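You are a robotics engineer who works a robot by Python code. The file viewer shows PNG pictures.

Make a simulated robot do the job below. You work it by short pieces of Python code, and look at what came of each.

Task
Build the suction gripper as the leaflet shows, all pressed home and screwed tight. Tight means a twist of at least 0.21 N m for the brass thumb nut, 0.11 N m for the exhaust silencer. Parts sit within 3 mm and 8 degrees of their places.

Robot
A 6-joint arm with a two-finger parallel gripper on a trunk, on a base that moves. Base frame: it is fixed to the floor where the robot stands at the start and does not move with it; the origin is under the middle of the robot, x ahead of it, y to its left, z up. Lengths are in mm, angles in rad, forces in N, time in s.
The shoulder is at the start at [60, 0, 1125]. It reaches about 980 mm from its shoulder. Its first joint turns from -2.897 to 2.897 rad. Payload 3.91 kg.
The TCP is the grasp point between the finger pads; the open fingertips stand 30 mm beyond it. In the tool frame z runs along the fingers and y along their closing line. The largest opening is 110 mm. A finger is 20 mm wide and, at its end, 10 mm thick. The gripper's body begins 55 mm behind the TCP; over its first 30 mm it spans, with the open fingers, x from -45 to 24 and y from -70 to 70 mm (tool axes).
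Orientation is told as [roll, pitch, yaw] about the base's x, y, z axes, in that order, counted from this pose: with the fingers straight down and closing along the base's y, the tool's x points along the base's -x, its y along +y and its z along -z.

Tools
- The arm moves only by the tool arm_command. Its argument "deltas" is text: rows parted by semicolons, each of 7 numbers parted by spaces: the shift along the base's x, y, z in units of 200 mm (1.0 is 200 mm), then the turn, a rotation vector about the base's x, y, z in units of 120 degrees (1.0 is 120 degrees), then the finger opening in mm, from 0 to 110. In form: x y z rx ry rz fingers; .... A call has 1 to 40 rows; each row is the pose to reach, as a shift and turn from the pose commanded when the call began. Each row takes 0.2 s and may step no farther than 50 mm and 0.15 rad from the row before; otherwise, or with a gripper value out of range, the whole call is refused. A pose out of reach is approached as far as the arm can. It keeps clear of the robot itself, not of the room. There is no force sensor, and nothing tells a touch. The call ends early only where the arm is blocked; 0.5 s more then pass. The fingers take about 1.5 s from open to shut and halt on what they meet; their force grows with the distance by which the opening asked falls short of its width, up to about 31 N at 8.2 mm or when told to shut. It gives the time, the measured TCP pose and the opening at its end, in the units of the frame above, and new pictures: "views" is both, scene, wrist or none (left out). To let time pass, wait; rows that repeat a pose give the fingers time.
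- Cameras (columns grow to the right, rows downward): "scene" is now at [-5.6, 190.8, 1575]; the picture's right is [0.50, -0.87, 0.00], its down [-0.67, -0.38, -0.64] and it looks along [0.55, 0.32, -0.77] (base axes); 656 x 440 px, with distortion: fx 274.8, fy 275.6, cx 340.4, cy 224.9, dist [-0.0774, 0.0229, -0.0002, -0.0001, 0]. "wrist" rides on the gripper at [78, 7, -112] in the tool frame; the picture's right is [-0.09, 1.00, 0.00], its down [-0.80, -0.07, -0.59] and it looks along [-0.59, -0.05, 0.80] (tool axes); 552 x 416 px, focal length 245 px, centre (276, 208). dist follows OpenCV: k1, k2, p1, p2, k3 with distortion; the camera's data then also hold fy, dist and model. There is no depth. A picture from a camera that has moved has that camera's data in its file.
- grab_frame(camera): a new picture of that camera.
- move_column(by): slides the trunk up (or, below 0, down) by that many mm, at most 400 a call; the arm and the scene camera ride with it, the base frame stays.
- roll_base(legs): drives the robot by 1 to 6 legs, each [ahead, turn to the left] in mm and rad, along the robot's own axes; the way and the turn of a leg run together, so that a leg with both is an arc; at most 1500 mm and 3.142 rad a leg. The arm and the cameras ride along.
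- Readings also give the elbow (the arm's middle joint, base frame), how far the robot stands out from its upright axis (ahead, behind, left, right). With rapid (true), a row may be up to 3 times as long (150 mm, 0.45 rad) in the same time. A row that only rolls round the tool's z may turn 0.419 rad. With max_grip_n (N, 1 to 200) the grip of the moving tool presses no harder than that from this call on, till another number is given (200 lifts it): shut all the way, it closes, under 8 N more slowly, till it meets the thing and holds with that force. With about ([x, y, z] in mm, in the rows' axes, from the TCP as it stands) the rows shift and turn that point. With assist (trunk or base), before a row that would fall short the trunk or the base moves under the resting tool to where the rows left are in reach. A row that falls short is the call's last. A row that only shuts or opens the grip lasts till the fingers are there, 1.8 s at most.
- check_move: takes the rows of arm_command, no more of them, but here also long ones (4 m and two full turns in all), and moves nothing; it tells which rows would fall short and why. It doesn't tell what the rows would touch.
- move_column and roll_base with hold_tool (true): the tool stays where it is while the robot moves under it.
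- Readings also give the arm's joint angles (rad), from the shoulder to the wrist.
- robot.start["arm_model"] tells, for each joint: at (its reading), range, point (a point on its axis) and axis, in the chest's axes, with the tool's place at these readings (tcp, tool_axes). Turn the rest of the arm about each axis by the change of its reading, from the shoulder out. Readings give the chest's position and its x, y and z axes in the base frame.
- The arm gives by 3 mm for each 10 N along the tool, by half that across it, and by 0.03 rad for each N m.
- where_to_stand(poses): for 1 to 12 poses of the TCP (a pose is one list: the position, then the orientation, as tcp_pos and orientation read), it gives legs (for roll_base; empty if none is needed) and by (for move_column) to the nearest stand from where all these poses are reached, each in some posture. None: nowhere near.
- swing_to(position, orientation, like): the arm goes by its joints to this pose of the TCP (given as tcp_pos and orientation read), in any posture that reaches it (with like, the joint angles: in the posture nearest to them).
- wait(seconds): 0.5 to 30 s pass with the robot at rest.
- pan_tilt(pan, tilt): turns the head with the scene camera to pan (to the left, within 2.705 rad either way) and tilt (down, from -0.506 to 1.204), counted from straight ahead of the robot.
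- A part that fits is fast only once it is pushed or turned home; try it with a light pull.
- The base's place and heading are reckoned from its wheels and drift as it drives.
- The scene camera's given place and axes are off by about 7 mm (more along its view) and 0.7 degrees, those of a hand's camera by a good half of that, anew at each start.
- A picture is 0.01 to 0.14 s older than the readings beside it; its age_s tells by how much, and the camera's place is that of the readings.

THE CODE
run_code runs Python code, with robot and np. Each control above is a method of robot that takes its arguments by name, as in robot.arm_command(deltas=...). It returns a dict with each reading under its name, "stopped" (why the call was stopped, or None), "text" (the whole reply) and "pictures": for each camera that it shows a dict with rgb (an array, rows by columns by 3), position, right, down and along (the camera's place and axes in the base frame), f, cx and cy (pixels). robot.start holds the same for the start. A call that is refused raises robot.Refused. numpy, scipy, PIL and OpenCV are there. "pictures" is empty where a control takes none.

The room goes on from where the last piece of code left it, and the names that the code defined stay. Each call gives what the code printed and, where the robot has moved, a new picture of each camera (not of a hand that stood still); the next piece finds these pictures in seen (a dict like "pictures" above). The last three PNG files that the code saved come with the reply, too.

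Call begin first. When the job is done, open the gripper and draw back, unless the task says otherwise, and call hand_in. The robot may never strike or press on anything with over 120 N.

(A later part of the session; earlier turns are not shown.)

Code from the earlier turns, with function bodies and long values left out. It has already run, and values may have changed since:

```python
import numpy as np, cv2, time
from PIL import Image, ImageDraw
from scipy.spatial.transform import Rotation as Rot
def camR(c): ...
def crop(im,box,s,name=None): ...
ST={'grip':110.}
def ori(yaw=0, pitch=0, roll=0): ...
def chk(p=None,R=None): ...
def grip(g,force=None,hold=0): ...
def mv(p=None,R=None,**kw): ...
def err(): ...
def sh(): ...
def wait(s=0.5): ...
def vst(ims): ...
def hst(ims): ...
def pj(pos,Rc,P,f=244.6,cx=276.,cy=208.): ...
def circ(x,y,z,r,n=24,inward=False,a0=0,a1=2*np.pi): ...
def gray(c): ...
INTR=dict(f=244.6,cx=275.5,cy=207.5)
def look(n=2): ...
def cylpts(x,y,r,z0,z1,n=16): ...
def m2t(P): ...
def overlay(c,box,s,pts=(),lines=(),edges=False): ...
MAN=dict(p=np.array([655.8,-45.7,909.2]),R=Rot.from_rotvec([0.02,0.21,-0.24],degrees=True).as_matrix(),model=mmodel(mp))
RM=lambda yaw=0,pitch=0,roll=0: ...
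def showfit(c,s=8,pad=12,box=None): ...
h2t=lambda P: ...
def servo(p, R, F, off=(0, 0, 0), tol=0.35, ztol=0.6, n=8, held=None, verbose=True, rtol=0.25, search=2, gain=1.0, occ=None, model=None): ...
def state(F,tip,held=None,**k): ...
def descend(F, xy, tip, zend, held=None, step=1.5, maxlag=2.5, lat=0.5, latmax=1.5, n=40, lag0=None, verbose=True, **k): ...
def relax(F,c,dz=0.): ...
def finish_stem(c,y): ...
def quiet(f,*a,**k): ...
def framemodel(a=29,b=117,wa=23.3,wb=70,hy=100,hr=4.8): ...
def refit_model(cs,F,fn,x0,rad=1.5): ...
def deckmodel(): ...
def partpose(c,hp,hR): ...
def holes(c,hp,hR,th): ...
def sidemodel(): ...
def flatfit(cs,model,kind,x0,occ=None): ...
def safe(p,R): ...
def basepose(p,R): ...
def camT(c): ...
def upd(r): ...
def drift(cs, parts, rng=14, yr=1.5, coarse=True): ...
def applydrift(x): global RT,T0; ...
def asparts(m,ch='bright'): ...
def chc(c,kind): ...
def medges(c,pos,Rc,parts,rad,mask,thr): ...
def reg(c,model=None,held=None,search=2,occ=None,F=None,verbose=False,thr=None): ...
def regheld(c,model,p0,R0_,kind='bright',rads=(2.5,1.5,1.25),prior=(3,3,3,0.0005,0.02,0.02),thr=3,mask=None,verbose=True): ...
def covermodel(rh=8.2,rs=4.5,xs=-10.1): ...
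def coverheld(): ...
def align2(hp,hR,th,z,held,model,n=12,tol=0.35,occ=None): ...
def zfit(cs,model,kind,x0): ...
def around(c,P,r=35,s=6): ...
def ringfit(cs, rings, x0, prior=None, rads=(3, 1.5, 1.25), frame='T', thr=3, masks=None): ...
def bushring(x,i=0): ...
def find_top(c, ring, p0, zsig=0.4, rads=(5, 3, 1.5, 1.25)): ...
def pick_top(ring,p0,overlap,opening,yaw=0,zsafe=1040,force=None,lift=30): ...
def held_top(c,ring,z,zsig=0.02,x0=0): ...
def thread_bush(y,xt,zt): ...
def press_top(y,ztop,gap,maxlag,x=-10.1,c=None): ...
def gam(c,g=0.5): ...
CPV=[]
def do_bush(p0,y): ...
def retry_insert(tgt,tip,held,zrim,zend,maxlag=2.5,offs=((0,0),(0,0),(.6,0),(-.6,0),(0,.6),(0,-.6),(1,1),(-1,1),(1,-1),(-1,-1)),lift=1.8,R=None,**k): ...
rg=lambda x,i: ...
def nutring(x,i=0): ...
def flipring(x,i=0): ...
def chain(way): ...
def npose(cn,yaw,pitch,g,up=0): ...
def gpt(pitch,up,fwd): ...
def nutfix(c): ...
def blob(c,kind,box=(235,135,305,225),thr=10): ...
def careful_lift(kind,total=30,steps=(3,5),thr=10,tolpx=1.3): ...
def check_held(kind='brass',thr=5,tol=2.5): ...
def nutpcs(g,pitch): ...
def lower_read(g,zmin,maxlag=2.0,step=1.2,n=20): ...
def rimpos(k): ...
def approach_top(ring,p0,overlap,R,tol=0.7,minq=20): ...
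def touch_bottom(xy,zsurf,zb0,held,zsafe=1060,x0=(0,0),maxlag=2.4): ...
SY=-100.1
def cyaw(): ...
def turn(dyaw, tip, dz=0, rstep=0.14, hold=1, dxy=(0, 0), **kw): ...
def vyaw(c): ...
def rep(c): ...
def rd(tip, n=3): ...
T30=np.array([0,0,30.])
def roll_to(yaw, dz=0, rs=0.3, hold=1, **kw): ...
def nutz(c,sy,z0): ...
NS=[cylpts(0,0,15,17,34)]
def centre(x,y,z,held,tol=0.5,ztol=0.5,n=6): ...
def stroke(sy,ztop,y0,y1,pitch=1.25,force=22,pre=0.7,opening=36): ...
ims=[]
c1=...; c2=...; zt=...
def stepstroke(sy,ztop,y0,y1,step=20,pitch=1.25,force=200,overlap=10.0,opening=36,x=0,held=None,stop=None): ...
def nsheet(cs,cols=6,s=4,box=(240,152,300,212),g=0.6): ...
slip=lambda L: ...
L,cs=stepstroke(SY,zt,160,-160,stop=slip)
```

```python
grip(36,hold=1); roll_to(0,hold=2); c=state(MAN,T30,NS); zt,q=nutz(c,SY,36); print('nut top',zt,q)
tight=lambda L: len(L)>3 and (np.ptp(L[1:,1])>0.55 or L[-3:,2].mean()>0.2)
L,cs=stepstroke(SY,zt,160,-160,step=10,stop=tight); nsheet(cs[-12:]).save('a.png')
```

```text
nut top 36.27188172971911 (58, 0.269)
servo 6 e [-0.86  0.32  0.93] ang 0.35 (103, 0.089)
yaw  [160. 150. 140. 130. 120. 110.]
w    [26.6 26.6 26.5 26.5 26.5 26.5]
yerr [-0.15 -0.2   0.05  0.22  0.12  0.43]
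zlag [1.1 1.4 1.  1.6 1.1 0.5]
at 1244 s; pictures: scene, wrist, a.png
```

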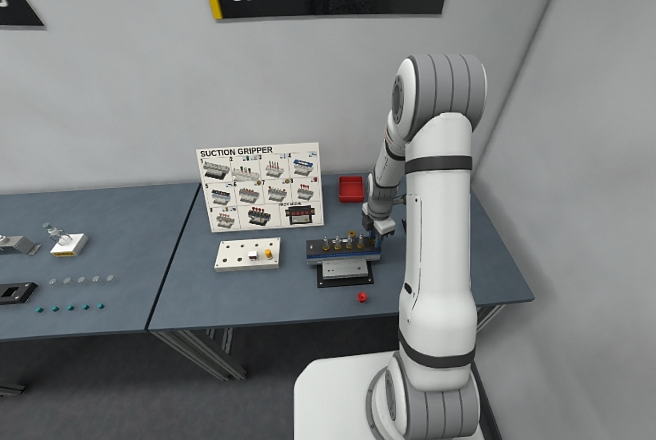

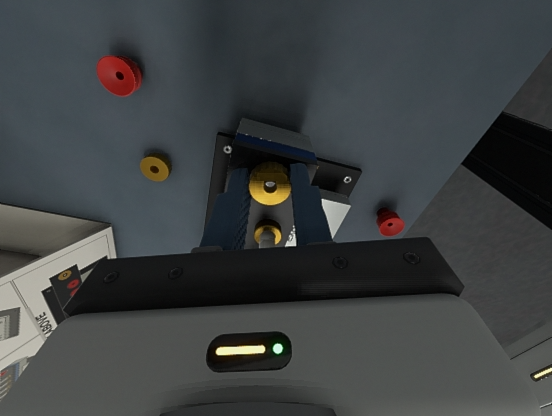

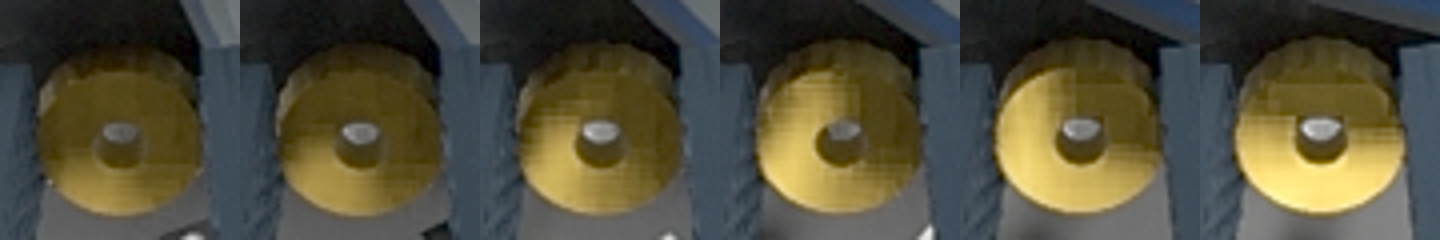

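```python
def yerr(n=4):
    E=[]
    for i in range(n):
        if i: mv(hold=0)
        k=look(1); E.append(np.degrees(Rot.from_matrix(k['rR']@ST['cR'].T).as_rotvec()[2]))
    return np.mean(E),np.std(E)
cs=[look(3)]; print('%.0f'%cyaw(),np.round(yerr(),2),ST['w'])
for i in range(5):
    turn(-5,T30,0,rstep=0.05,hold=1); e=yerr(); cs.append(look(3)); print('%.0f'%cyaw(),np.round(e,2),ST['w'])
nsheet(cs,cols=3,s=8).save('a.png')
```

```text
110 [0.19 0.15] 26.5
105 [0.23 0.12] 26.5
100 [0.29 0.11] 26.6
95 [0.03 0.15] 26.6
90 [0.3  0.13] 26.4
85 [0.14 0.13] 26.7
at 1253 s; pictures: scene, wrist, a.png
```

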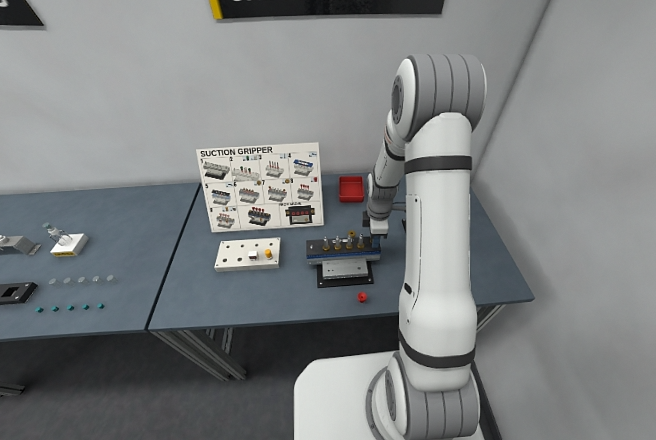

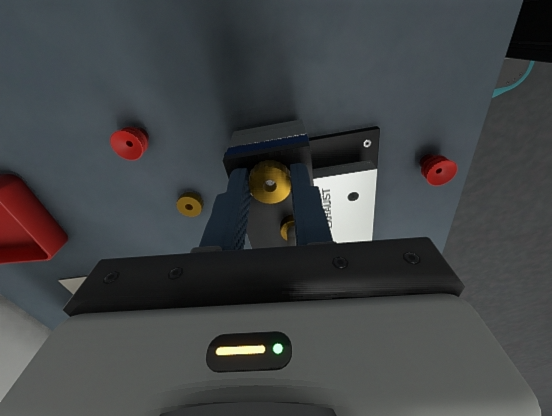

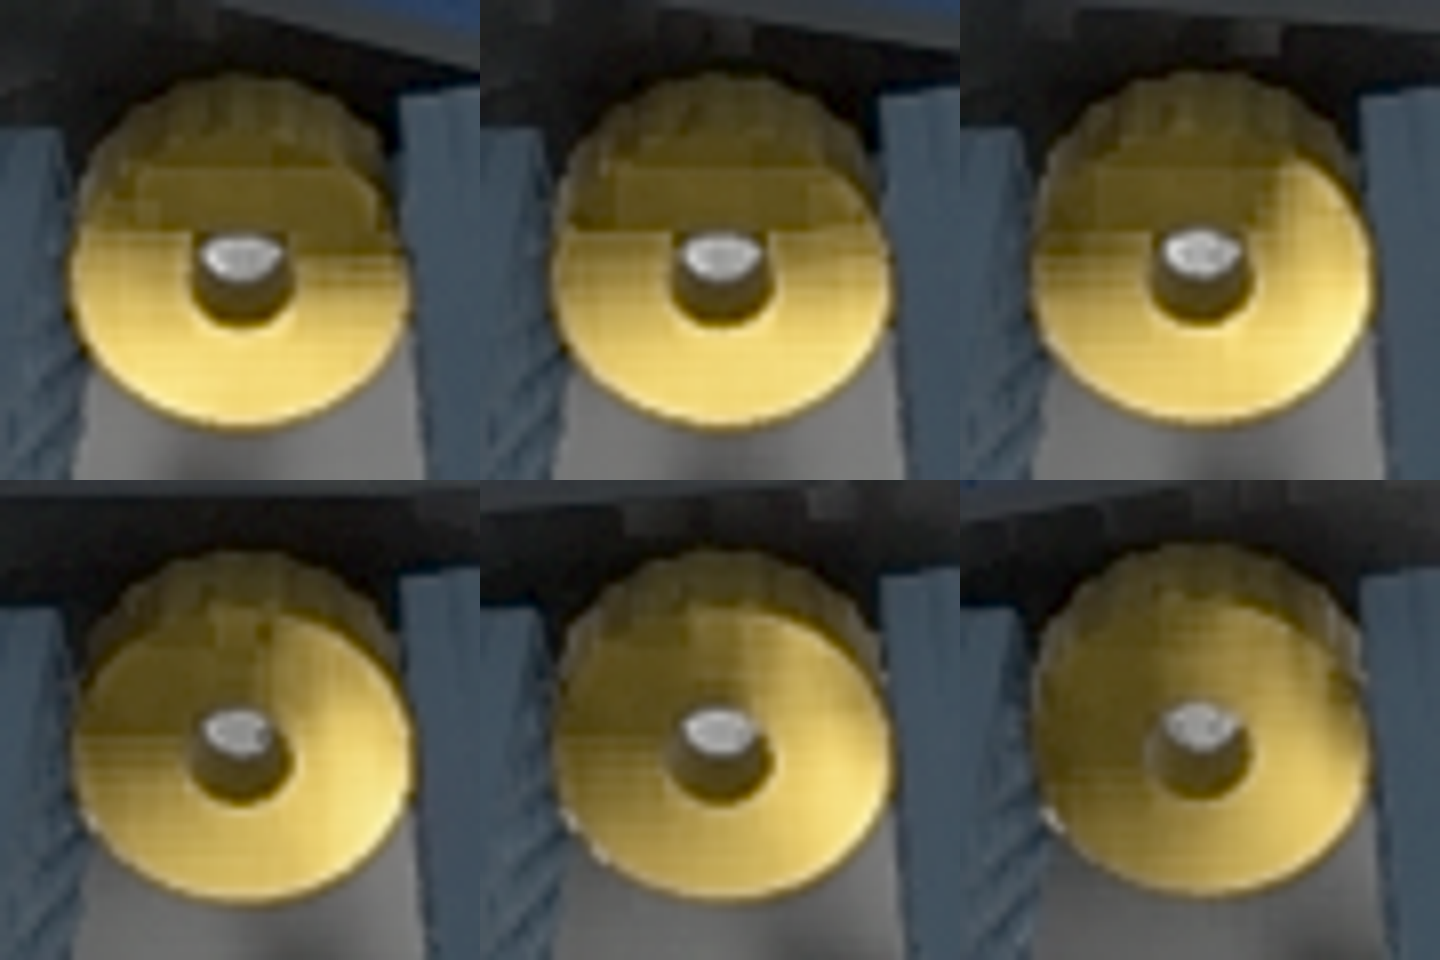

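```python
def vis_err(held=None):
    c=state(MAN,T30,NS if held is None else held); return vyaw(c)-cyaw(),c
def series(tag,n=3,held=None):
    E=[]
    for i in range(n):
        if i: wait(0.7)
        e,c=vis_err(held); E.append(e)
    print(tag,'yaw %.0f'%cyaw(),np.round(E,2),'tip',c['tip'].round(2),'lag',c['lag'].round(1),c['fit'],ST['w']); return E
roll_to(30,rs=0.14,hold=0); series('grip')
for y in (20,10,0):
    roll_to(y,rs=0.1,hold=0); series('grip')
grip(36,hold=1); series('opened')
roll_to(45,hold=0)
for y in (30,20,10,0):
    roll_to(y,rs=0.1,hold=0); series('free',2)
c=state(MAN,T30,NS); print(nutz(c,SY,35.5))
```

```text
grip yaw 30 [-0.02 -0.06 -0.07] tip [  0.92 -99.3   27.81] lag [-1.1  1.2  2.3] (152, 0.058) 26.4
grip yaw 20 [0.63 0.18 0.07] tip [  0.91 -99.6   27.96] lag [-1.1  0.9  2.4] (152, 0.073) 26.4
grip yaw 10 [0.31 0.07 0.05] tip [  0.83 -99.82  27.69] lag [-1.2  0.7  2.2] (151, 0.11) 26.9
grip yaw 0 [-0.04 -0.14 -0.15] tip [  -0.5  -100.12   27.41] lag [-2.5  0.4  1.9] (110, 0.095) 26.5
opened yaw 0 [-0.15 -0.14 -0.14] tip [ -0.23 -99.02  27.24] lag [-2.3  1.5  1.7] (110, 0.109) 35.8
free yaw 30 [-0.06 -0.01] tip [   1.07 -100.35   27.54] lag [-1.   0.1  2. ] (152, 0.048) 35.8
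free yaw 20 [-0.39 -0.29] tip [   0.78 -100.16   27.71] lag [-1.3  0.3  2.2] (152, 0.075) 35.8
free yaw 10 [-0.41 -0.33] tip [  0.38 -99.96  28.06] lag [-1.7  0.5  2.5] (152, 0.118) 35.8
free yaw 0 [-0.33 -0.23] tip [  0.3  -99.82  27.22] lag [-1.7  0.6  1.7] (108, 0.086) 35.8
(np.float64(36.01182371485671), (56, 0.186))
at 1272 s; pictures: scene, wrist
```

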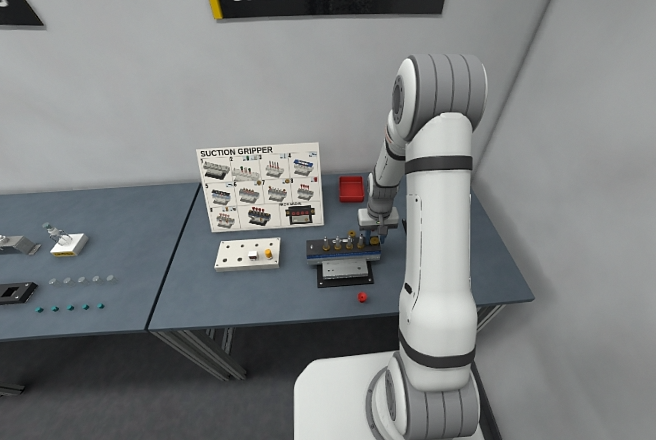

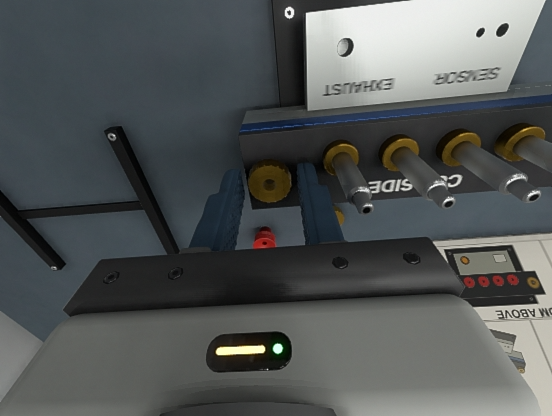

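```python
c=press_top(SY,36.0,6,2.2,x=0); ztA=c['tip'][2]; relax(MAN,c,4)
mv(ST['cp']+MAN['R']@[17,22,0],step=10,hold=1)
c=press_top(-78,22.25,0,2.2,x=17); relax(MAN,c,20); print(ztA,c['tip'][2],ztA-c['tip'][2])
```

```text
servo 4 e [ 0.   -0.59  0.6 ] ang 0.23 (114, 0.095)
  tip [  0.16 -99.47  39.21] give [0. 0. 0.] w 5.3 112
  tip [ -0.08 -99.36  37.18] give [-0.24  0.11 -0.44] w 5.3 113
  tip [  0.28 -99.41  35.87] give [ 0.11  0.06 -0.14] w 5.3 111
  tip [  0.2  -99.35  36.01] give [0.04 0.12 1.6 ] w 5.3 110
  tip [  0.14 -99.61  36.13] give [-0.02 -0.14  2.92] w 4.9 110
descend contact tip [  0.14 -99.61  36.13] give [-0.02 -0.14  2.92]
servo: big error [ -0.257   0.493 -10.428]
servo 0 e [ -0.26   0.49 -10.43] ang 0.53 (64, 0.101)
  tip [ 17.16 -82.11  35.79] give [0. 0. 0.] w 0.0 62
  tip [ 17.15 -82.1   35.78] give [-0.02  0.    1.59] w 0.0 62
  tip [ 17.12 -82.11  35.69] give [-0.04 -0.    2.71] w 0.0 62
descend contact tip [ 17.12 -82.11  35.69] give [-0.04 -0.    2.71]
36.13272009384224 35.68643968219958 0.4462804116426611
at 1288 s; pictures: scene, wrist
```

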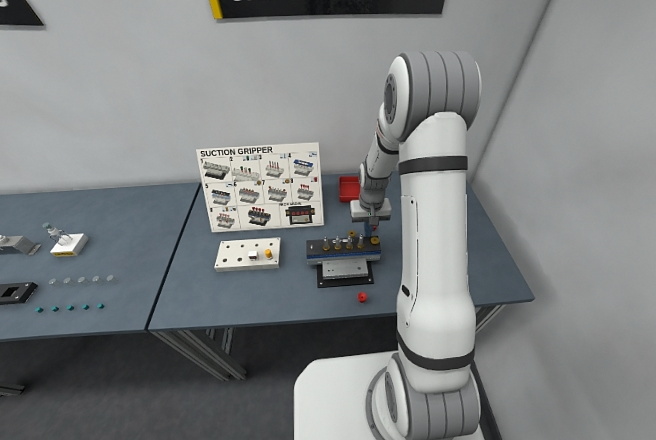

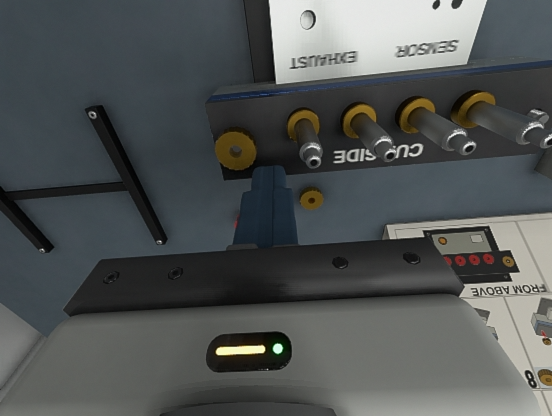

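```python
def sdbox(P,lo,hi):
    lo=np.array(lo,float);hi=np.array(hi,float); q=np.maximum(lo-P,P-hi); return np.linalg.norm(np.maximum(q,0),axis=1)+np.minimum(q.max(1),0)
def handboxes(w):
    B={'body':((-45,-70,-85),(24,70,-55)),'back':((-50,-70,-170),(45,70,-85)),'cam':((20,-35,-145),(105,55,-92))}
    for s,nm in ((1,'L'),(-1,'R')):
        y=sorted((s*w/2,s*(w/2+10))); B['tip'+nm]=((-10,y[0],3),(10,y[1],30))
        y=sorted((s*w/2,s*(w/2+15))); B['fin'+nm]=((-11,y[0],-55),(11,y[1],3))
    return B
def cylsurf(x,y,r,z0,z1): return np.vstack([circ(x,y,z,rr,24)[0] for z,rr in [(z,r) for z in np.linspace(z0,z1,int((z1-z0)/3)+2)]+[(z1,r/2)]])
def boxsurf(lo,hi,s=3):
    g=[np.linspace(a,b,int((b-a)/s)+2) for a,b in zip(lo,hi)]; P=np.stack(np.meshgrid(*g,indexing='ij'),-1).reshape(-1,3)
    return P[((P==np.array(lo,float))|(P==np.array(hi,float))).any(1)]
OBS={'cover':m2t(boxsurf((-29.5,-117.5,-30),(29.5,117.5,22.3))),'deck':m2t(boxsurf((-86,-70,-40),(-29,70,-16))),'nutR':m2t(cylsurf(0,-100.1,13.7,22,36.1)),'studL':m2t(cylsurf(0,100.1,4,22,29)),
     'leaflet':boxsurf((828,15,850),(900,450,1100),8),'holder':h2t(boxsurf((-55,-100,-26),(55,100,0),4))}
for i,y in enumerate((-54,-18,18,54)): OBS['stem%d'%i]=m2t(np.vstack([cylsurf(-10.1,y,5.7,31,70),cylsurf(-10.1,y,4,70,81.3),cylsurf(-10.1,y,11,22,31.2)]))
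def clear(p,R,w,skip=(),top=3):
    out=[]
    for o,P in OBS.items():
        if o in skip: continue
        Q=(P-p)@R
        if np.linalg.norm(Q,axis=1).min()>260: continue
        for b,(lo,hi) in handboxes(w).items(): out.append((round(float(sdbox(Q,lo,hi).min()),1),o,b))
    return sorted(out)[:top]
sh(); print(state(MAN,T30,NS)['tip'])
NA=np.array([759.5,-86.4,862.9])
for yaw in (0,90,-90,120,150,165,-150):
    p=NA+[0,0,19.5]; print(yaw,clear(p,ori(yaw),38),chk(p,ori(yaw))['text'][:60])
```

```text
t 1287.6 p [ 671.4 -125.2  987.2] ypr [-0.42 -0.17  0.11] w 0.0 err [-3.04 -1.07  0.62  0.29  0.11 -0.18]
[ 16.779 -78.35   46.128]
0 [(2.9, 'stem1', 'cam'), (3.1, 'stem0', 'cam'), (3.6, 'stem2', 'cam')] every row is in reach
90 [(5.4, 'cover', 'body'), (30.5, 'nutR', 'back'), (32.8, 'stem1', 'body')] every row is in reach
-90 [(5.5, 'cover', 'body'), (13.5, 'leaflet', 'cam'), (23.4, 'nutR', 'body')] every row is in reach
120 [(3.5, 'cover', 'body'), (24.3, 'stem0', 'body'), (24.9, 'stem1', 'body')] every row is in reach
150 [(3.6, 'cover', 'body'), (23.2, 'nutR', 'body'), (29.0, 'nutR', 'back')] every row is in reach
165 [(13.4, 'cover', 'body'), (28.9, 'nutR', 'body'), (31.3, 'nutR', 'back')] every row is in reach
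-150 [(3.6, 'cover', 'body'), (18.7, 'leaflet', 'cam'), (31.8, 'stem1', 'body')] every row is in reach
at 1288 s; pictures: scene, wrist
```

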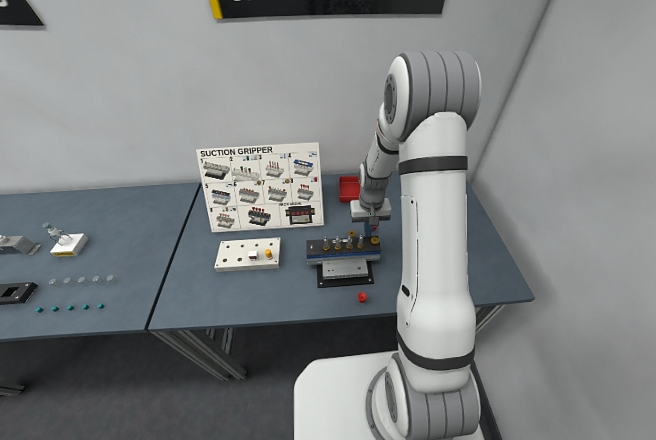

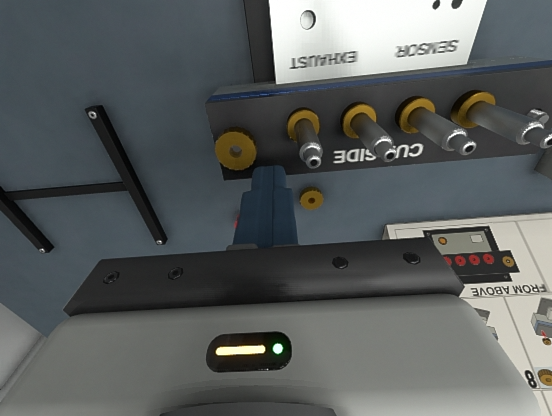

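```python
mv(np.r_[ST['cp'][:2],1065],step=25); grip(38)
R=ori(168); P=np.r_[NA[:2],1065]; safe(P,R); mv(P,ori(84),step=30,rstep=0.14); mv(P,R,rstep=0.14); print(ST['r']["joints allow a turn about the tool's z of"])
mv(NA+[0,0,52],R,step=25,hold=1); sh(); print(clear(ST['p']-[0,0,33],ST['R'],38))
c0,p=approach_top(nutring,NA,10.3,R)
crop(c0,(206,120,336,250),5).save('a.png')
```

```text
[5.76, 0.0]
t 1297.1 p [756.2 -86.3 917.4] ypr [167.58   0.11   0.11] w 37.9 err [-3.26  0.05  2.48 -0.09  0.14 -0.42]
[(13.7, 'cover', 'body'), (28.2, 'nutR', 'body'), (32.1, 'nutR', 'back')]
top at [758.01 -86.23 862.9 ] (60, 0.125) lag [-2.9  0.2  1.9]
  e [-0.49  0.1  -3.2 ] (47, 0.127) lag [-2.3  0.   2.1]
  e [ 0.79 -0.21 -0.51] (49, 0.209) lag [-2.7 -0.1  1.5]
  e [ 0.36 -0.15 -0.02] (49, 0.163) lag [-2.9  0.9  1.4]
at 1300 s; pictures: scene, wrist, a.png
```

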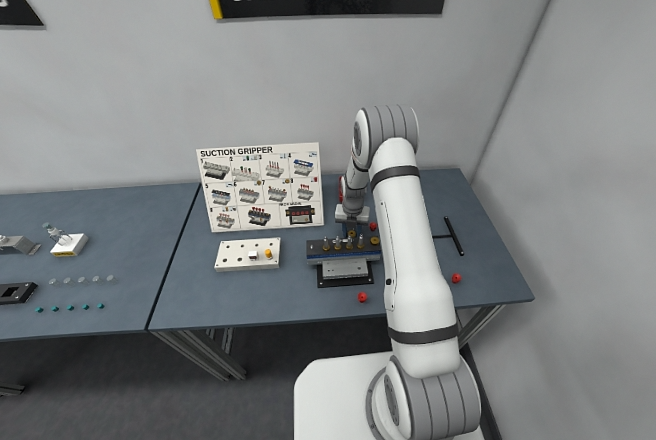

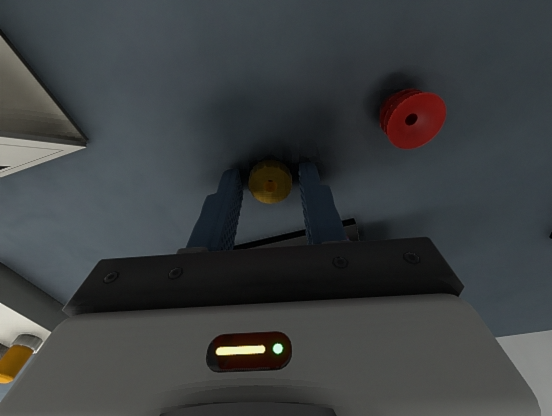

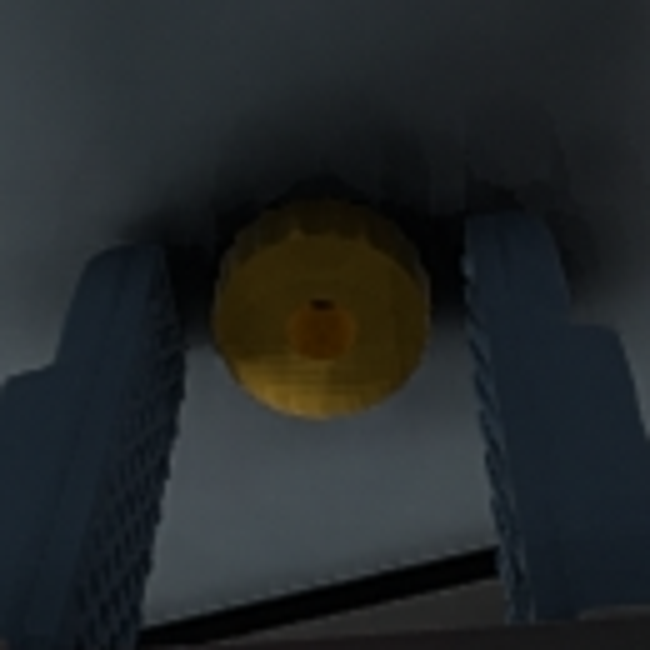

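```python
grip(0,force=12,hold=3); grip(0,force=22,hold=2); print(ST['w'])
ca,cb=careful_lift('brass',total=30,thr=4)
hx=held_top(cb,nutring,19.7)
mv(np.r_[ST['cp'][:2],1065],step=25); P=np.r_[m2t([17,76,0])[:2],1065]; safe(P,RM()); mv((ST['cp']+P)/2,ori(84),rstep=0.13); mv(P,RM(),rstep=0.13,hold=1)
c=look(3); hx=held_top(c,nutring,19.7)
hst([crop(ca,(206,120,336,250),5),showfit(c,5,box=(206,120,336,250))]).save('a.png')
```

```text
26.8
lift 3 blob shift [-0.  -0.1 -2. ] w 26.8 26.8 lag [-1.5  0.9  0.3]
lift 8 blob shift [ -0.1  -0.1 -32. ] w 26.8 26.8 lag [-2.7 -0.4  0.9]
lift 30 blob shift [  -0.2    0.2 -104. ] w 26.8 26.8 lag [-2.2  1.   1.6]
in hand [-0.39 -0.51 19.7 ] (37, 0.192)
in hand [-0.24 -0.4  19.7 ] (44, 0.249)
at 1313 s; pictures: scene, wrist, a.png
```

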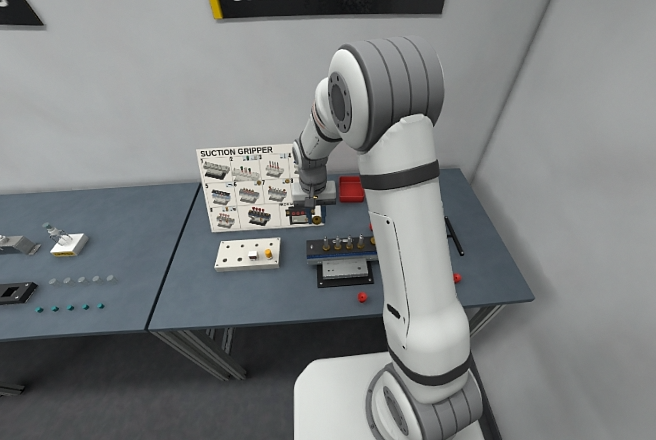

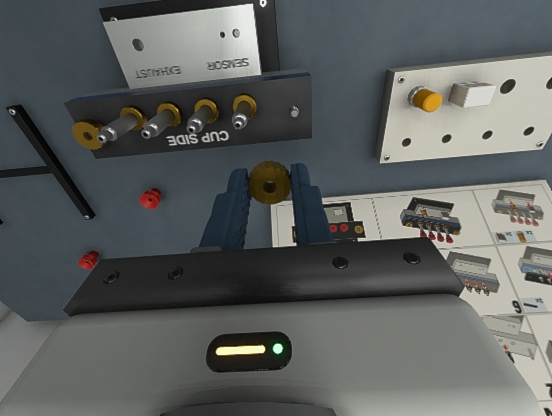

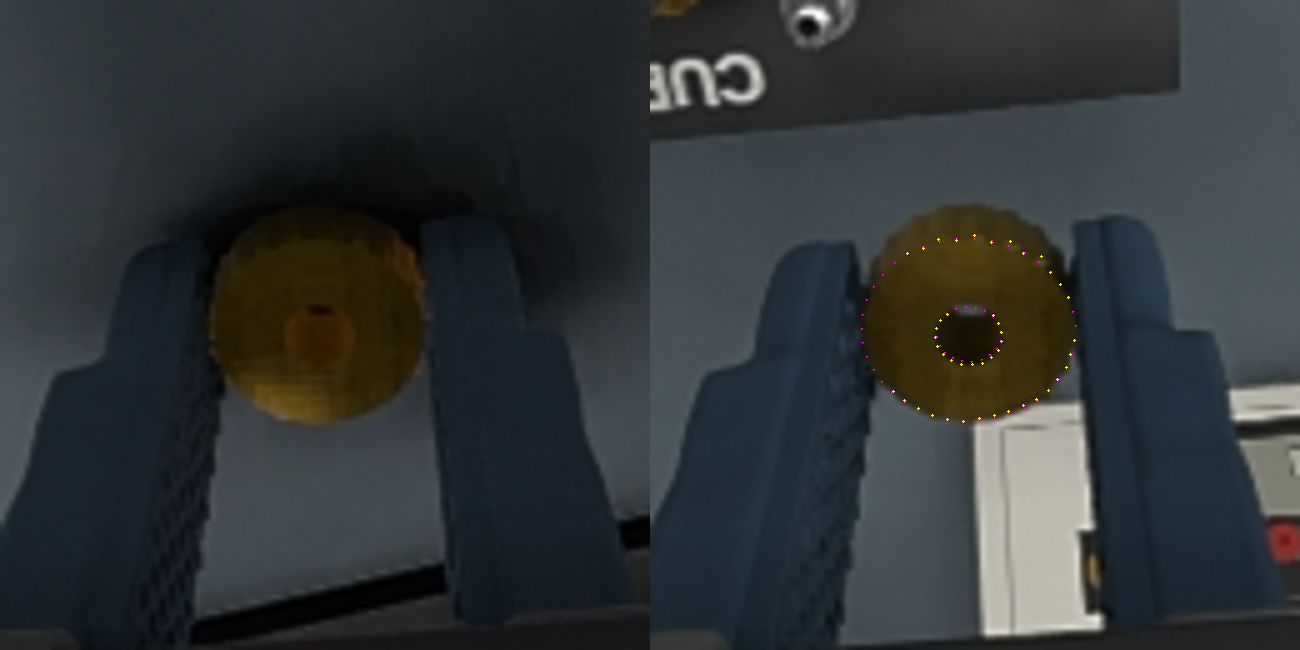

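```python
NH=[cylpts(-0.3,-0.4,14.5,18,33.5)]
zb,c=touch_bottom((17,76),22.25,32.7,NH,x0=(-0.3,-0.4))
c=reg(look(4),held=NH); hx=held_top(c,nutring,zb-13.4)
u=pj(c['position'],camR(c),m2t([0,100.1,26]),**INTR).round().astype(int)
I1=overlay(c,(u[0]-20,u[1]-20,u[0]+20,u[1]+20),14,pts=[m2t(circ(0,100.1,29,3.3,24)[0]),m2t(circ(0,100.1,22.25,4,24)[0])])
hst([I1,showfit(c,5,box=(206,120,336,232))]).save('a.png')
```

```text
servo 1 e [ 0.54 -0.    0.44] ang 0.18 (118, 0.089)
servo 1 e [ 0.1  -0.36  0.21] ang 0.2 (110, 0.091)
  tip [16.9  76.36 27.03] give [0. 0. 0.] w 26.8 110
  tip [17.25 77.43 25.93] give [0.35 1.08 0.2 ] w 26.8 109
  tip [17.8  76.84 24.71] give [0.91 0.48 0.27] w 26.8 104
  tip [17.24 76.95 22.86] give [ 0.34  0.59 -0.27] w 26.8 106
  tip [17.55 76.94 22.05] give [0.65 0.59 0.22] w 26.8 104
  tip [17.55 76.94 22.08] give [0.65 0.58 1.55] w 26.8 104
  tip [17.64 76.89 21.94] give [0.75 0.54 2.7 ] w 26.8 103
descend contact tip [17.64 76.89 21.94] give [0.75 0.54 2.7 ]
bottom z in tool 32.39
in hand [ 0.18 -0.37 18.99] (36, 0.208)
at 1323 s; pictures: scene, wrist, a.png
```

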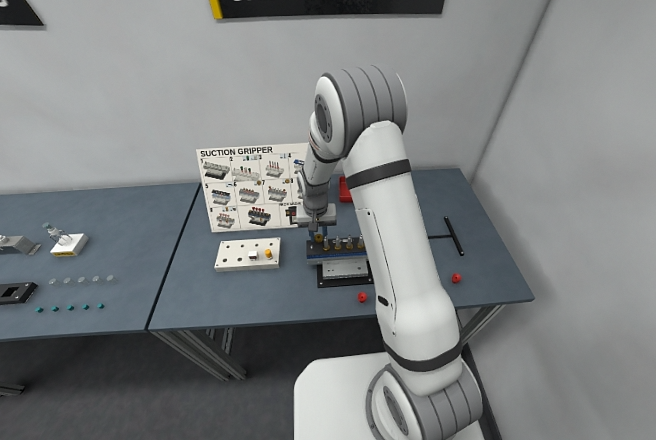

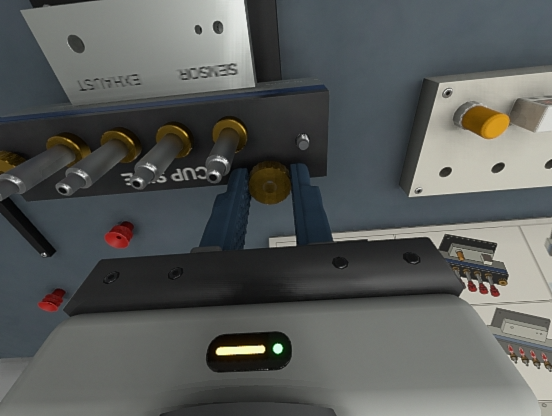

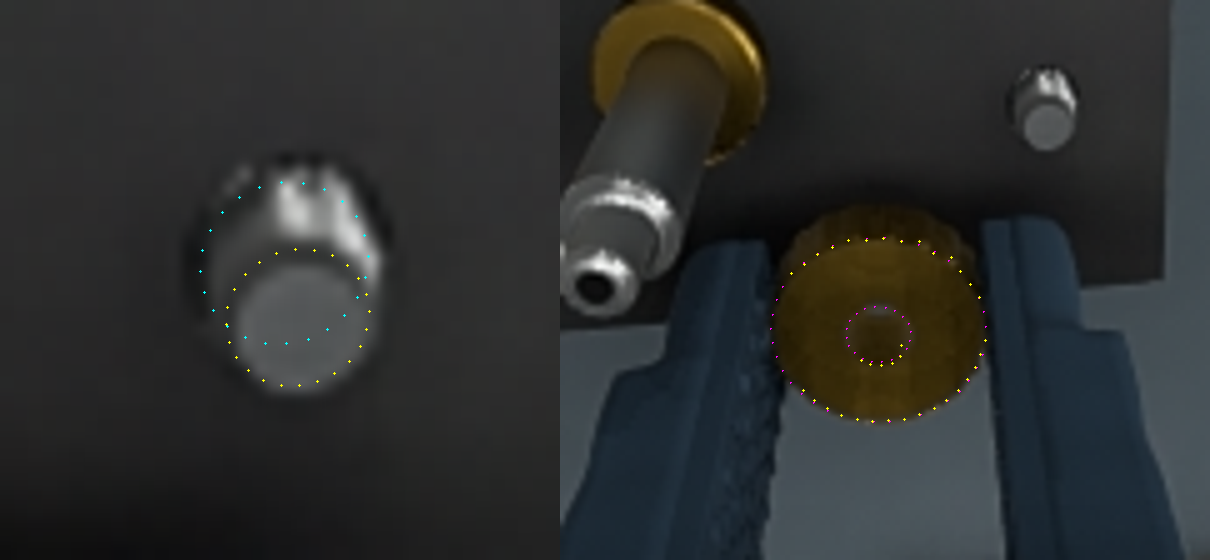

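```python
tip=np.array([0.1,-0.35,32.4]); SY=100.2
c=state(MAN,tip,NH); mv(ST['cp']+MAN['R']@[0,0,38-c['tip'][2]],step=6,hold=1)
mv(ST['cp']+MAN['R']@[0-c['tip'][0],SY-c['tip'][1],0],step=10,hold=2)
c=servo(m2t([0,SY,36]),RM(),MAN,off=tip,held=NH,tol=0.7,ztol=1,gain=0.8)
c=servo(m2t([0,SY,31.8]),RM(),MAN,off=tip,held=NH,tol=0.3,ztol=0.8,gain=0.7,n=10)
c=descend(MAN,(0,SY),tip,22,NH,maxlag=2.3,step=1.0,lat=0.3,latmax=1.0); lag0=c['lag0'].copy(); print(lag0)
crop(c,(210,125,330,225),7).save('a.png'); print(ST['r']["joints allow a turn about the tool's z of"])
```

```text
servo 2 e [-0.02  0.27 -0.33] ang 0.19 (152, 0.095)
servo 6 e [ 0.22 -0.11  0.05] ang 0.15 (151, 0.087)
  tip [ -0.23 100.31  31.75] give [0. 0. 0.] w 26.8 151
  tip [ -0.02 100.4   31.32] give [0.14 0.13 0.57] w 26.8 151
  tip [ -0.87 100.55  29.91] give [-0.71  0.33  0.15] w 26.8 151
  tip [-0.56 99.75 29.  ] give [-0.67 -0.36  0.24] w 26.7 151
  tip [-0.3  99.92 28.53] give [-0.57 -0.33  0.78] w 26.7 151
  tip [ -0.42 100.05  27.48] give [-0.79 -0.28  0.72] w 26.7 150
  tip [ -0.42 100.03  27.42] give [-0.91 -0.34  1.67] w 26.7 150
  tip [ -0.46 100.02  27.42] give [-1.08 -0.4   2.67] w 26.7 150
descend contact tip [ -0.46 100.02  27.42] give [-1.08 -0.4   2.67]
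[-2.192  0.916  0.905]
[2.618, -3.316]
at 1335 s; pictures: scene, wrist, a.png
```

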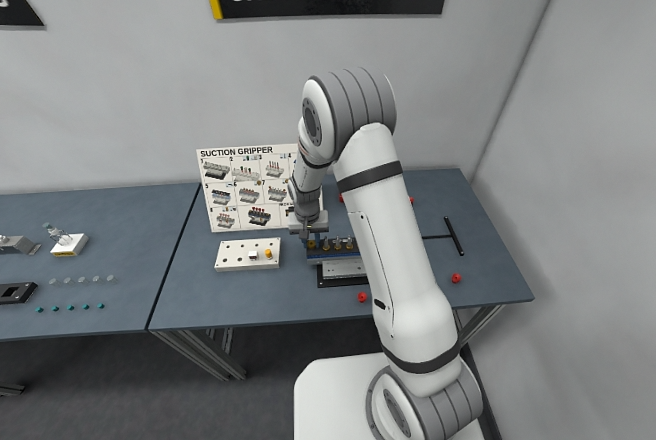

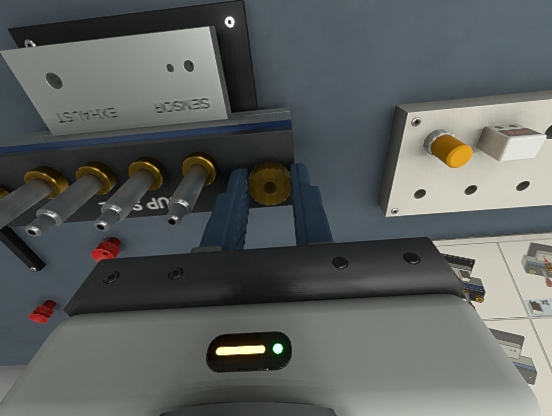

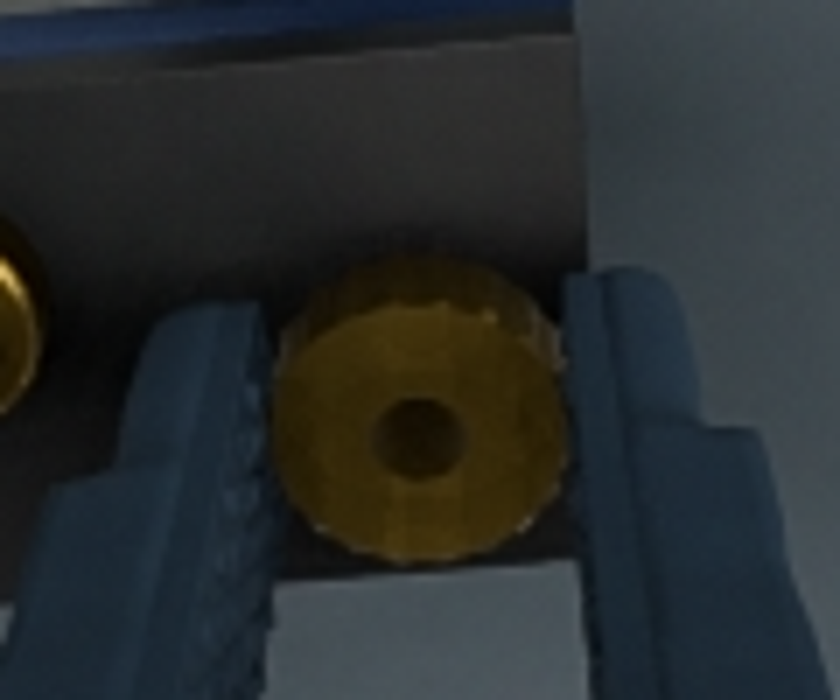

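```python
print([clear(ST['p'],RM(y),36,skip=('studL',),top=1) for y in (-140,-90,0,90,180)])
mv(ST['cp']+MAN['R']@[-0.6,0,0],hold=0)
for i in range(4):
    turn(-35,tip,hold=2); c=state(MAN,tip,NH); rep(c)
ca=c
for dz in (2.0,1.5,1.0):
    mv(ST['cp']+MAN['R']@[0,0,dz],step=2,hold=2); c=state(MAN,tip,NH); rep(c)
d=np.abs(gray(c)-gray(ca)); hst([crop(ca,(100,60,400,260),2.5),Image.fromarray(np.clip(d*6,0,255).astype(np.uint8)).crop((100,60,400,260)).resize((750,500)).convert('RGB')]).save('a.png')
```

```text
[[(7.2, 'cover', 'tipL')], [(7.2, 'cover', 'tipL')], [(7.2, 'cover', 'tipR')], [(7.2, 'cover', 'tipL')], [(7.2, 'cover', 'tipL')]]
yaw cmd -35.0 vis -35.3 tip [ -0.33 100.05  27.44] give [-0.34 -0.37  2.69] w 26.7 (152, 0.063)
yaw cmd -70.0 vis -70.2 tip [ -0.38 100.21  27.55] give [-0.4  -0.22  2.79] w 26.7 (94, 0.095)
yaw cmd -105.0 vis -105.4 tip [-0.3  99.91 26.89] give [-0.32 -0.52  2.14] w 26.7 (7, 0.05)
yaw cmd -140.0 vis -140.4 tip [  0.92 100.51  28.32] give [0.9  0.09 3.57] w 26.7 (46, 0.12)
yaw cmd -140.0 vis -140.4 tip [  0.88 100.58  28.35] give [0.86 0.16 1.59] w 26.7 (47, 0.119)
yaw cmd -140.0 vis -140.4 tip [  0.88 100.56  28.33] give [0.86 0.13 0.07] w 26.7 (47, 0.105)
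yaw cmd -140.0 vis -140.4 tip [  0.86 100.57  28.42] give [ 0.84  0.14 -0.83] w 26.7 (47, 0.156)
at 1344 s; pictures: scene, wrist, a.png
```

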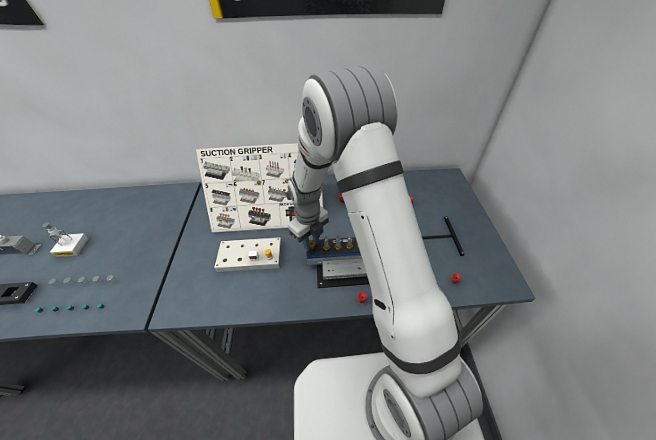

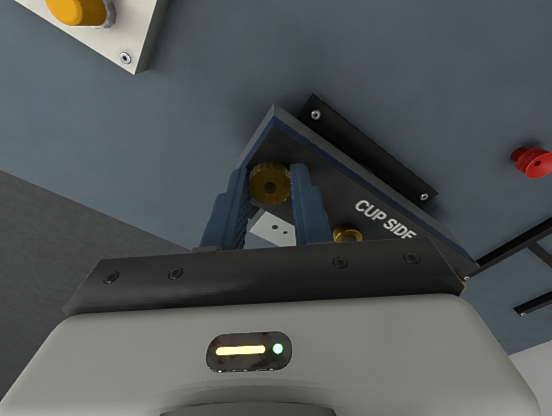

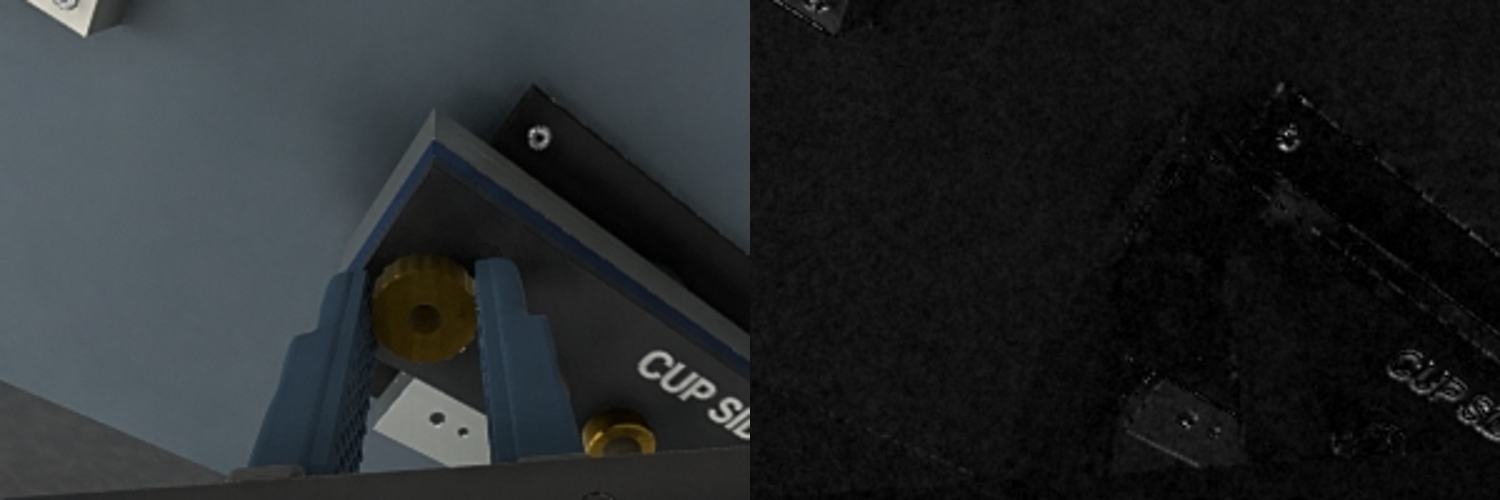

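```python
mv(ST['cp']+MAN['R']@[0,0,1.2],step=2,hold=2); c=state(MAN,tip,NH); rep(c); assert abs(c['tip'][2]-ca['tip'][2])<0.5
mv(ST['cp']+MAN['R']@[0,0,-3.4],step=3,hold=1); grip(36,hold=1); roll_to(0,hold=2)
c=state(MAN,T30,NS); zt,q=nutz(c,SY,40); print('nut top',zt,q); ims=[showfit(c,3.5,box=(206,120,336,240))]
for i in range(3):
    zt,c1,c2=stroke(SY,zt,175,-140,pitch=1.25); ims.append(showfit(c2,3.5,box=(206,120,336,240)))
hst(ims).save('a.png')
```

```text
yaw cmd -140.0 vis -140.4 tip [  0.87 100.58  28.51] give [ 0.85  0.15 -1.95] w 26.7 (48, 0.136)
nut top 40.88363975281985 (60, 0.147)
servo 0 e [ 0.33  0.34 -0.22] ang 0.37 (150, 0.082)
mid: tip [ -0.18 100.4   29.43] lag [-2.54  1.22  2.19] yaw 0.00/-0.45 nut top 39.92 (45, 0.133) w 27.1 27.1
end err [-1.56  1.14  1.    0.21 -0.39 -0.16] 27.1
after: nut top 39.71 (60, 0.139) tip [-0.54 99.75 29.07]
servo 4 e [0.27 0.36 0.08] ang 0.22 (150, 0.081)
mid: tip [ -0.92 100.38  28.25] lag [-4.25  0.8   1.65] yaw 0.00/-0.36 nut top 38.89 (44, 0.154) w 26.5 26.5
end err [-3.41 -0.62  0.64 -0.03  0.08 -0.73] 26.5
after: nut top 38.14 (60, 0.166) tip [ 0.68 99.63 28.59]
servo 2 e [-0.23 -0.2  -0.29] ang 0.25 (149, 0.078)
mid: tip [ -0.94 100.4   26.36] lag [-3.42  0.64  1.52] yaw 0.00/-0.42 nut top 37.87 (45, 0.114) w 27.0 27.0
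end err [-2.76 -0.11  1.4   0.1  -0.26 -0.5 ] 27.0
after: nut top 37.42 (60, 0.17) tip [ -0.48 100.62  26.33]
at 1408 s; pictures: scene, wrist, a.png
```

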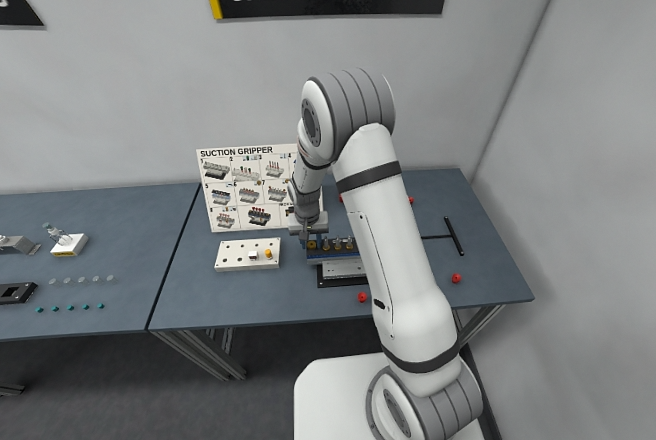

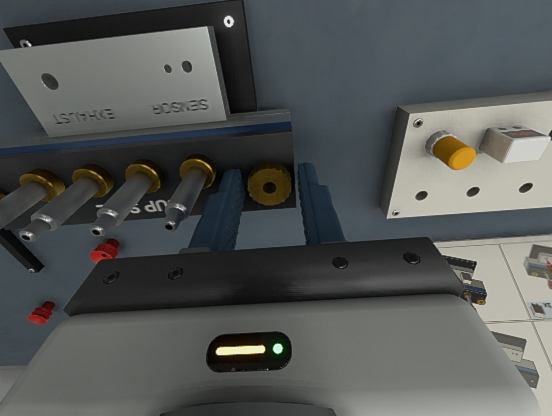

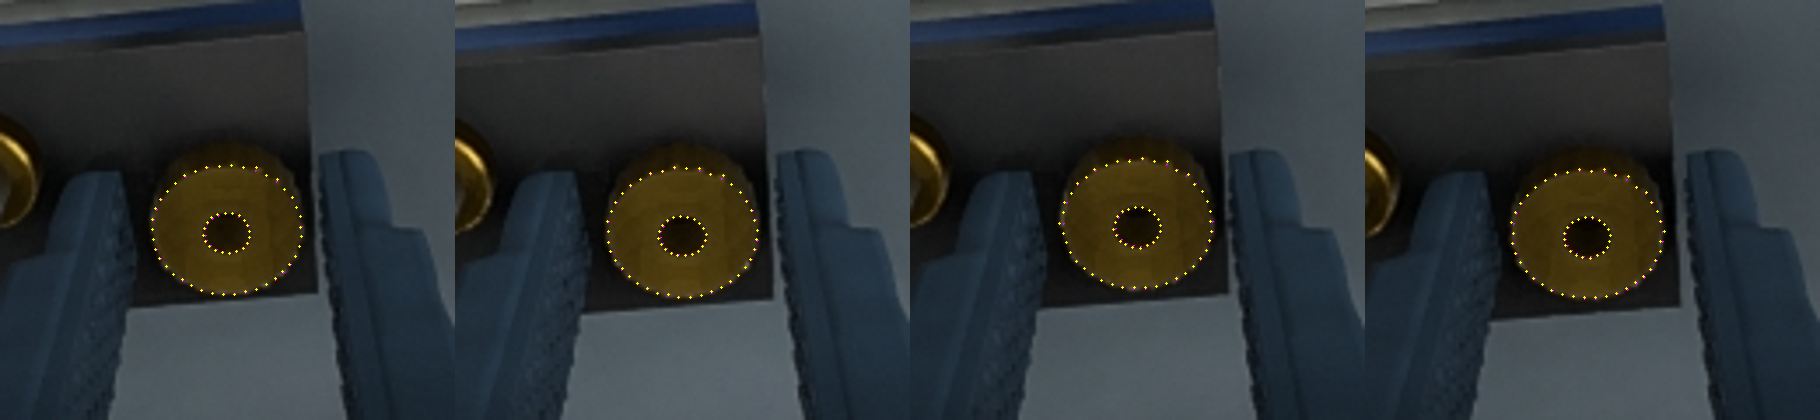

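```python
zt,c1,c2=stroke(SY,zt,175,-140,pitch=1.25)
centre(0,SY,zt-10.3,NS); roll_to(80); grip(0,force=200,hold=1)
for y in range(70,-51,-10):
    roll_to(y,rs=0.1,hold=0); E=series('grip',2)
```

```text
servo 2 e [0.21 0.43 0.49] ang 0.34 (149, 0.086)
mid: tip [ -1.2  100.42  25.79] lag [-4.02  0.64  1.35] yaw 0.00/-0.09 nut top 36.72 (45, 0.135) w 26.4 26.3
end err [-1.42  0.95 -0.09  0.2  -0.03 -0.33] 26.3
after: nut top 36.31 (60, 0.147) tip [ 0.67 99.93 26.27]
servo 6 e [-0.06 -0.02  0.05] ang 0.38 (147, 0.089)
grip yaw 70 [-0.35 -0.44] tip [-0.57 99.42 25.15] lag [-2.6 -0.1  1.6] (58, 0.057) 26.9
grip yaw 60 [-0.38 -0.42] tip [-0.76 99.63 24.81] lag [-2.8  0.1  1.2] (56, 0.065) 26.9
grip yaw 50 [-0.41 -0.48] tip [-0.87 99.68 24.75] lag [-2.9  0.2  1.2] (54, 0.067) 26.9
grip yaw 40 [-0.28 -0.43] tip [-0.82 99.64 25.04] lag [-2.9  0.1  1.5] (51, 0.098) 26.9
grip yaw 30 [ 0.13 -0.07] tip [-1.2  99.74 25.41] lag [-3.3  0.2  1.8] (51, 0.085) 26.0
grip yaw 20 [0.29 0.  ] tip [ -1.03 100.08  25.06] lag [-3.1  0.5  1.5] (61, 0.15) 26.0
grip yaw 10 [0.47 0.25] tip [ -0.99 100.27  25.28] lag [-3.1  0.7  1.7] (112, 0.115) 26.0
grip yaw 0 [ 0.26 -0.01] tip [ -0.85 100.38  25.22] lag [-2.9  0.9  1.7] (147, 0.091) 26.0
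grip yaw -10 [0.25 0.01] tip [ -0.57 100.42  25.24] lag [-2.6  0.9  1.7] (151, 0.083) 26.0
grip yaw -20 [ 0.31 -0.04] tip [ -0.29 100.37  24.98] lag [-2.3  0.8  1.4] (151, 0.081) 26.0
grip yaw -30 [0.66 0.34] tip [ -0.12 100.27  25.04] lag [-2.2  0.7  1.5] (151, 0.056) 26.1
grip yaw -40 [0.49 0.14] tip [  0.18 100.02  25.28] lag [-1.9  0.5  1.7] (152, 0.066) 26.7
grip yaw -50 [ 0.13 -0.07] tip [ 0.26 99.99 25.73] lag [-1.8  0.5  2.2] (141, 0.066) 27.1
at 1453 s; pictures: scene, wrist
```

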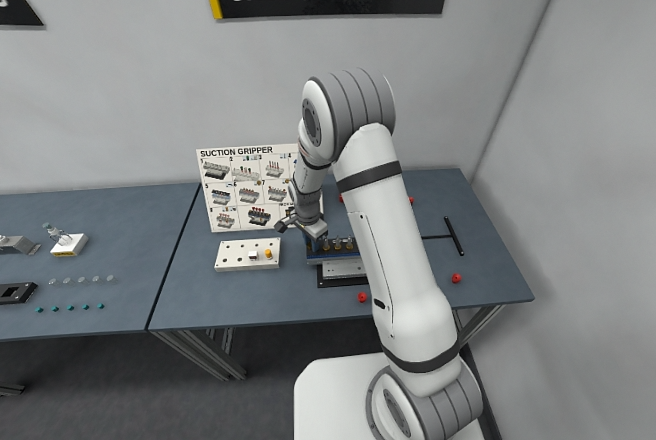

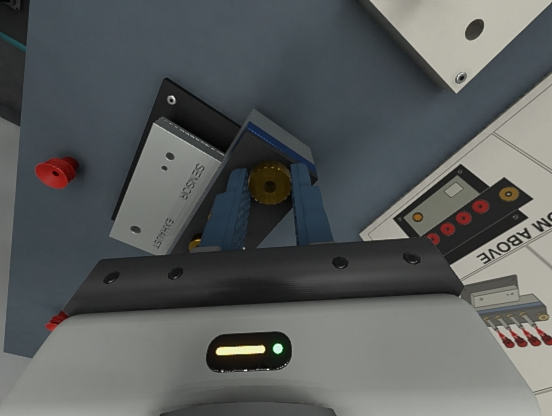

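```python
grip(36,hold=1); roll_to(0,hold=2); c=state(MAN,T30,NS); print(nutz(c,SY,36))
c=press_top(SY,36.0,6,2.0,x=0); print(c['tip']); relax(MAN,c,10)
OBS['nutL']=m2t(cylsurf(0,100.1,13.7,22,36.1)); OBS.pop('studL')
mv(np.r_[ST['cp'][:2],1075],step=25); grip(50)
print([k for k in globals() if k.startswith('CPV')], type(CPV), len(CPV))
```

```text
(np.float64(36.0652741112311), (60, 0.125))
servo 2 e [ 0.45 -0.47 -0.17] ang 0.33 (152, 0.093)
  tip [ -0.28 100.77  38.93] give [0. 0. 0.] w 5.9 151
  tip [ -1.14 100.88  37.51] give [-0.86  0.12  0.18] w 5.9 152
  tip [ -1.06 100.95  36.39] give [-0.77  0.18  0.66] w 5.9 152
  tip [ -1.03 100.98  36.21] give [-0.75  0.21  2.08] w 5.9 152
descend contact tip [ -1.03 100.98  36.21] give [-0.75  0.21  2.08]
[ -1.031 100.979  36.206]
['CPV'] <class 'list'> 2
at 1465 s; pictures: scene, wrist
```

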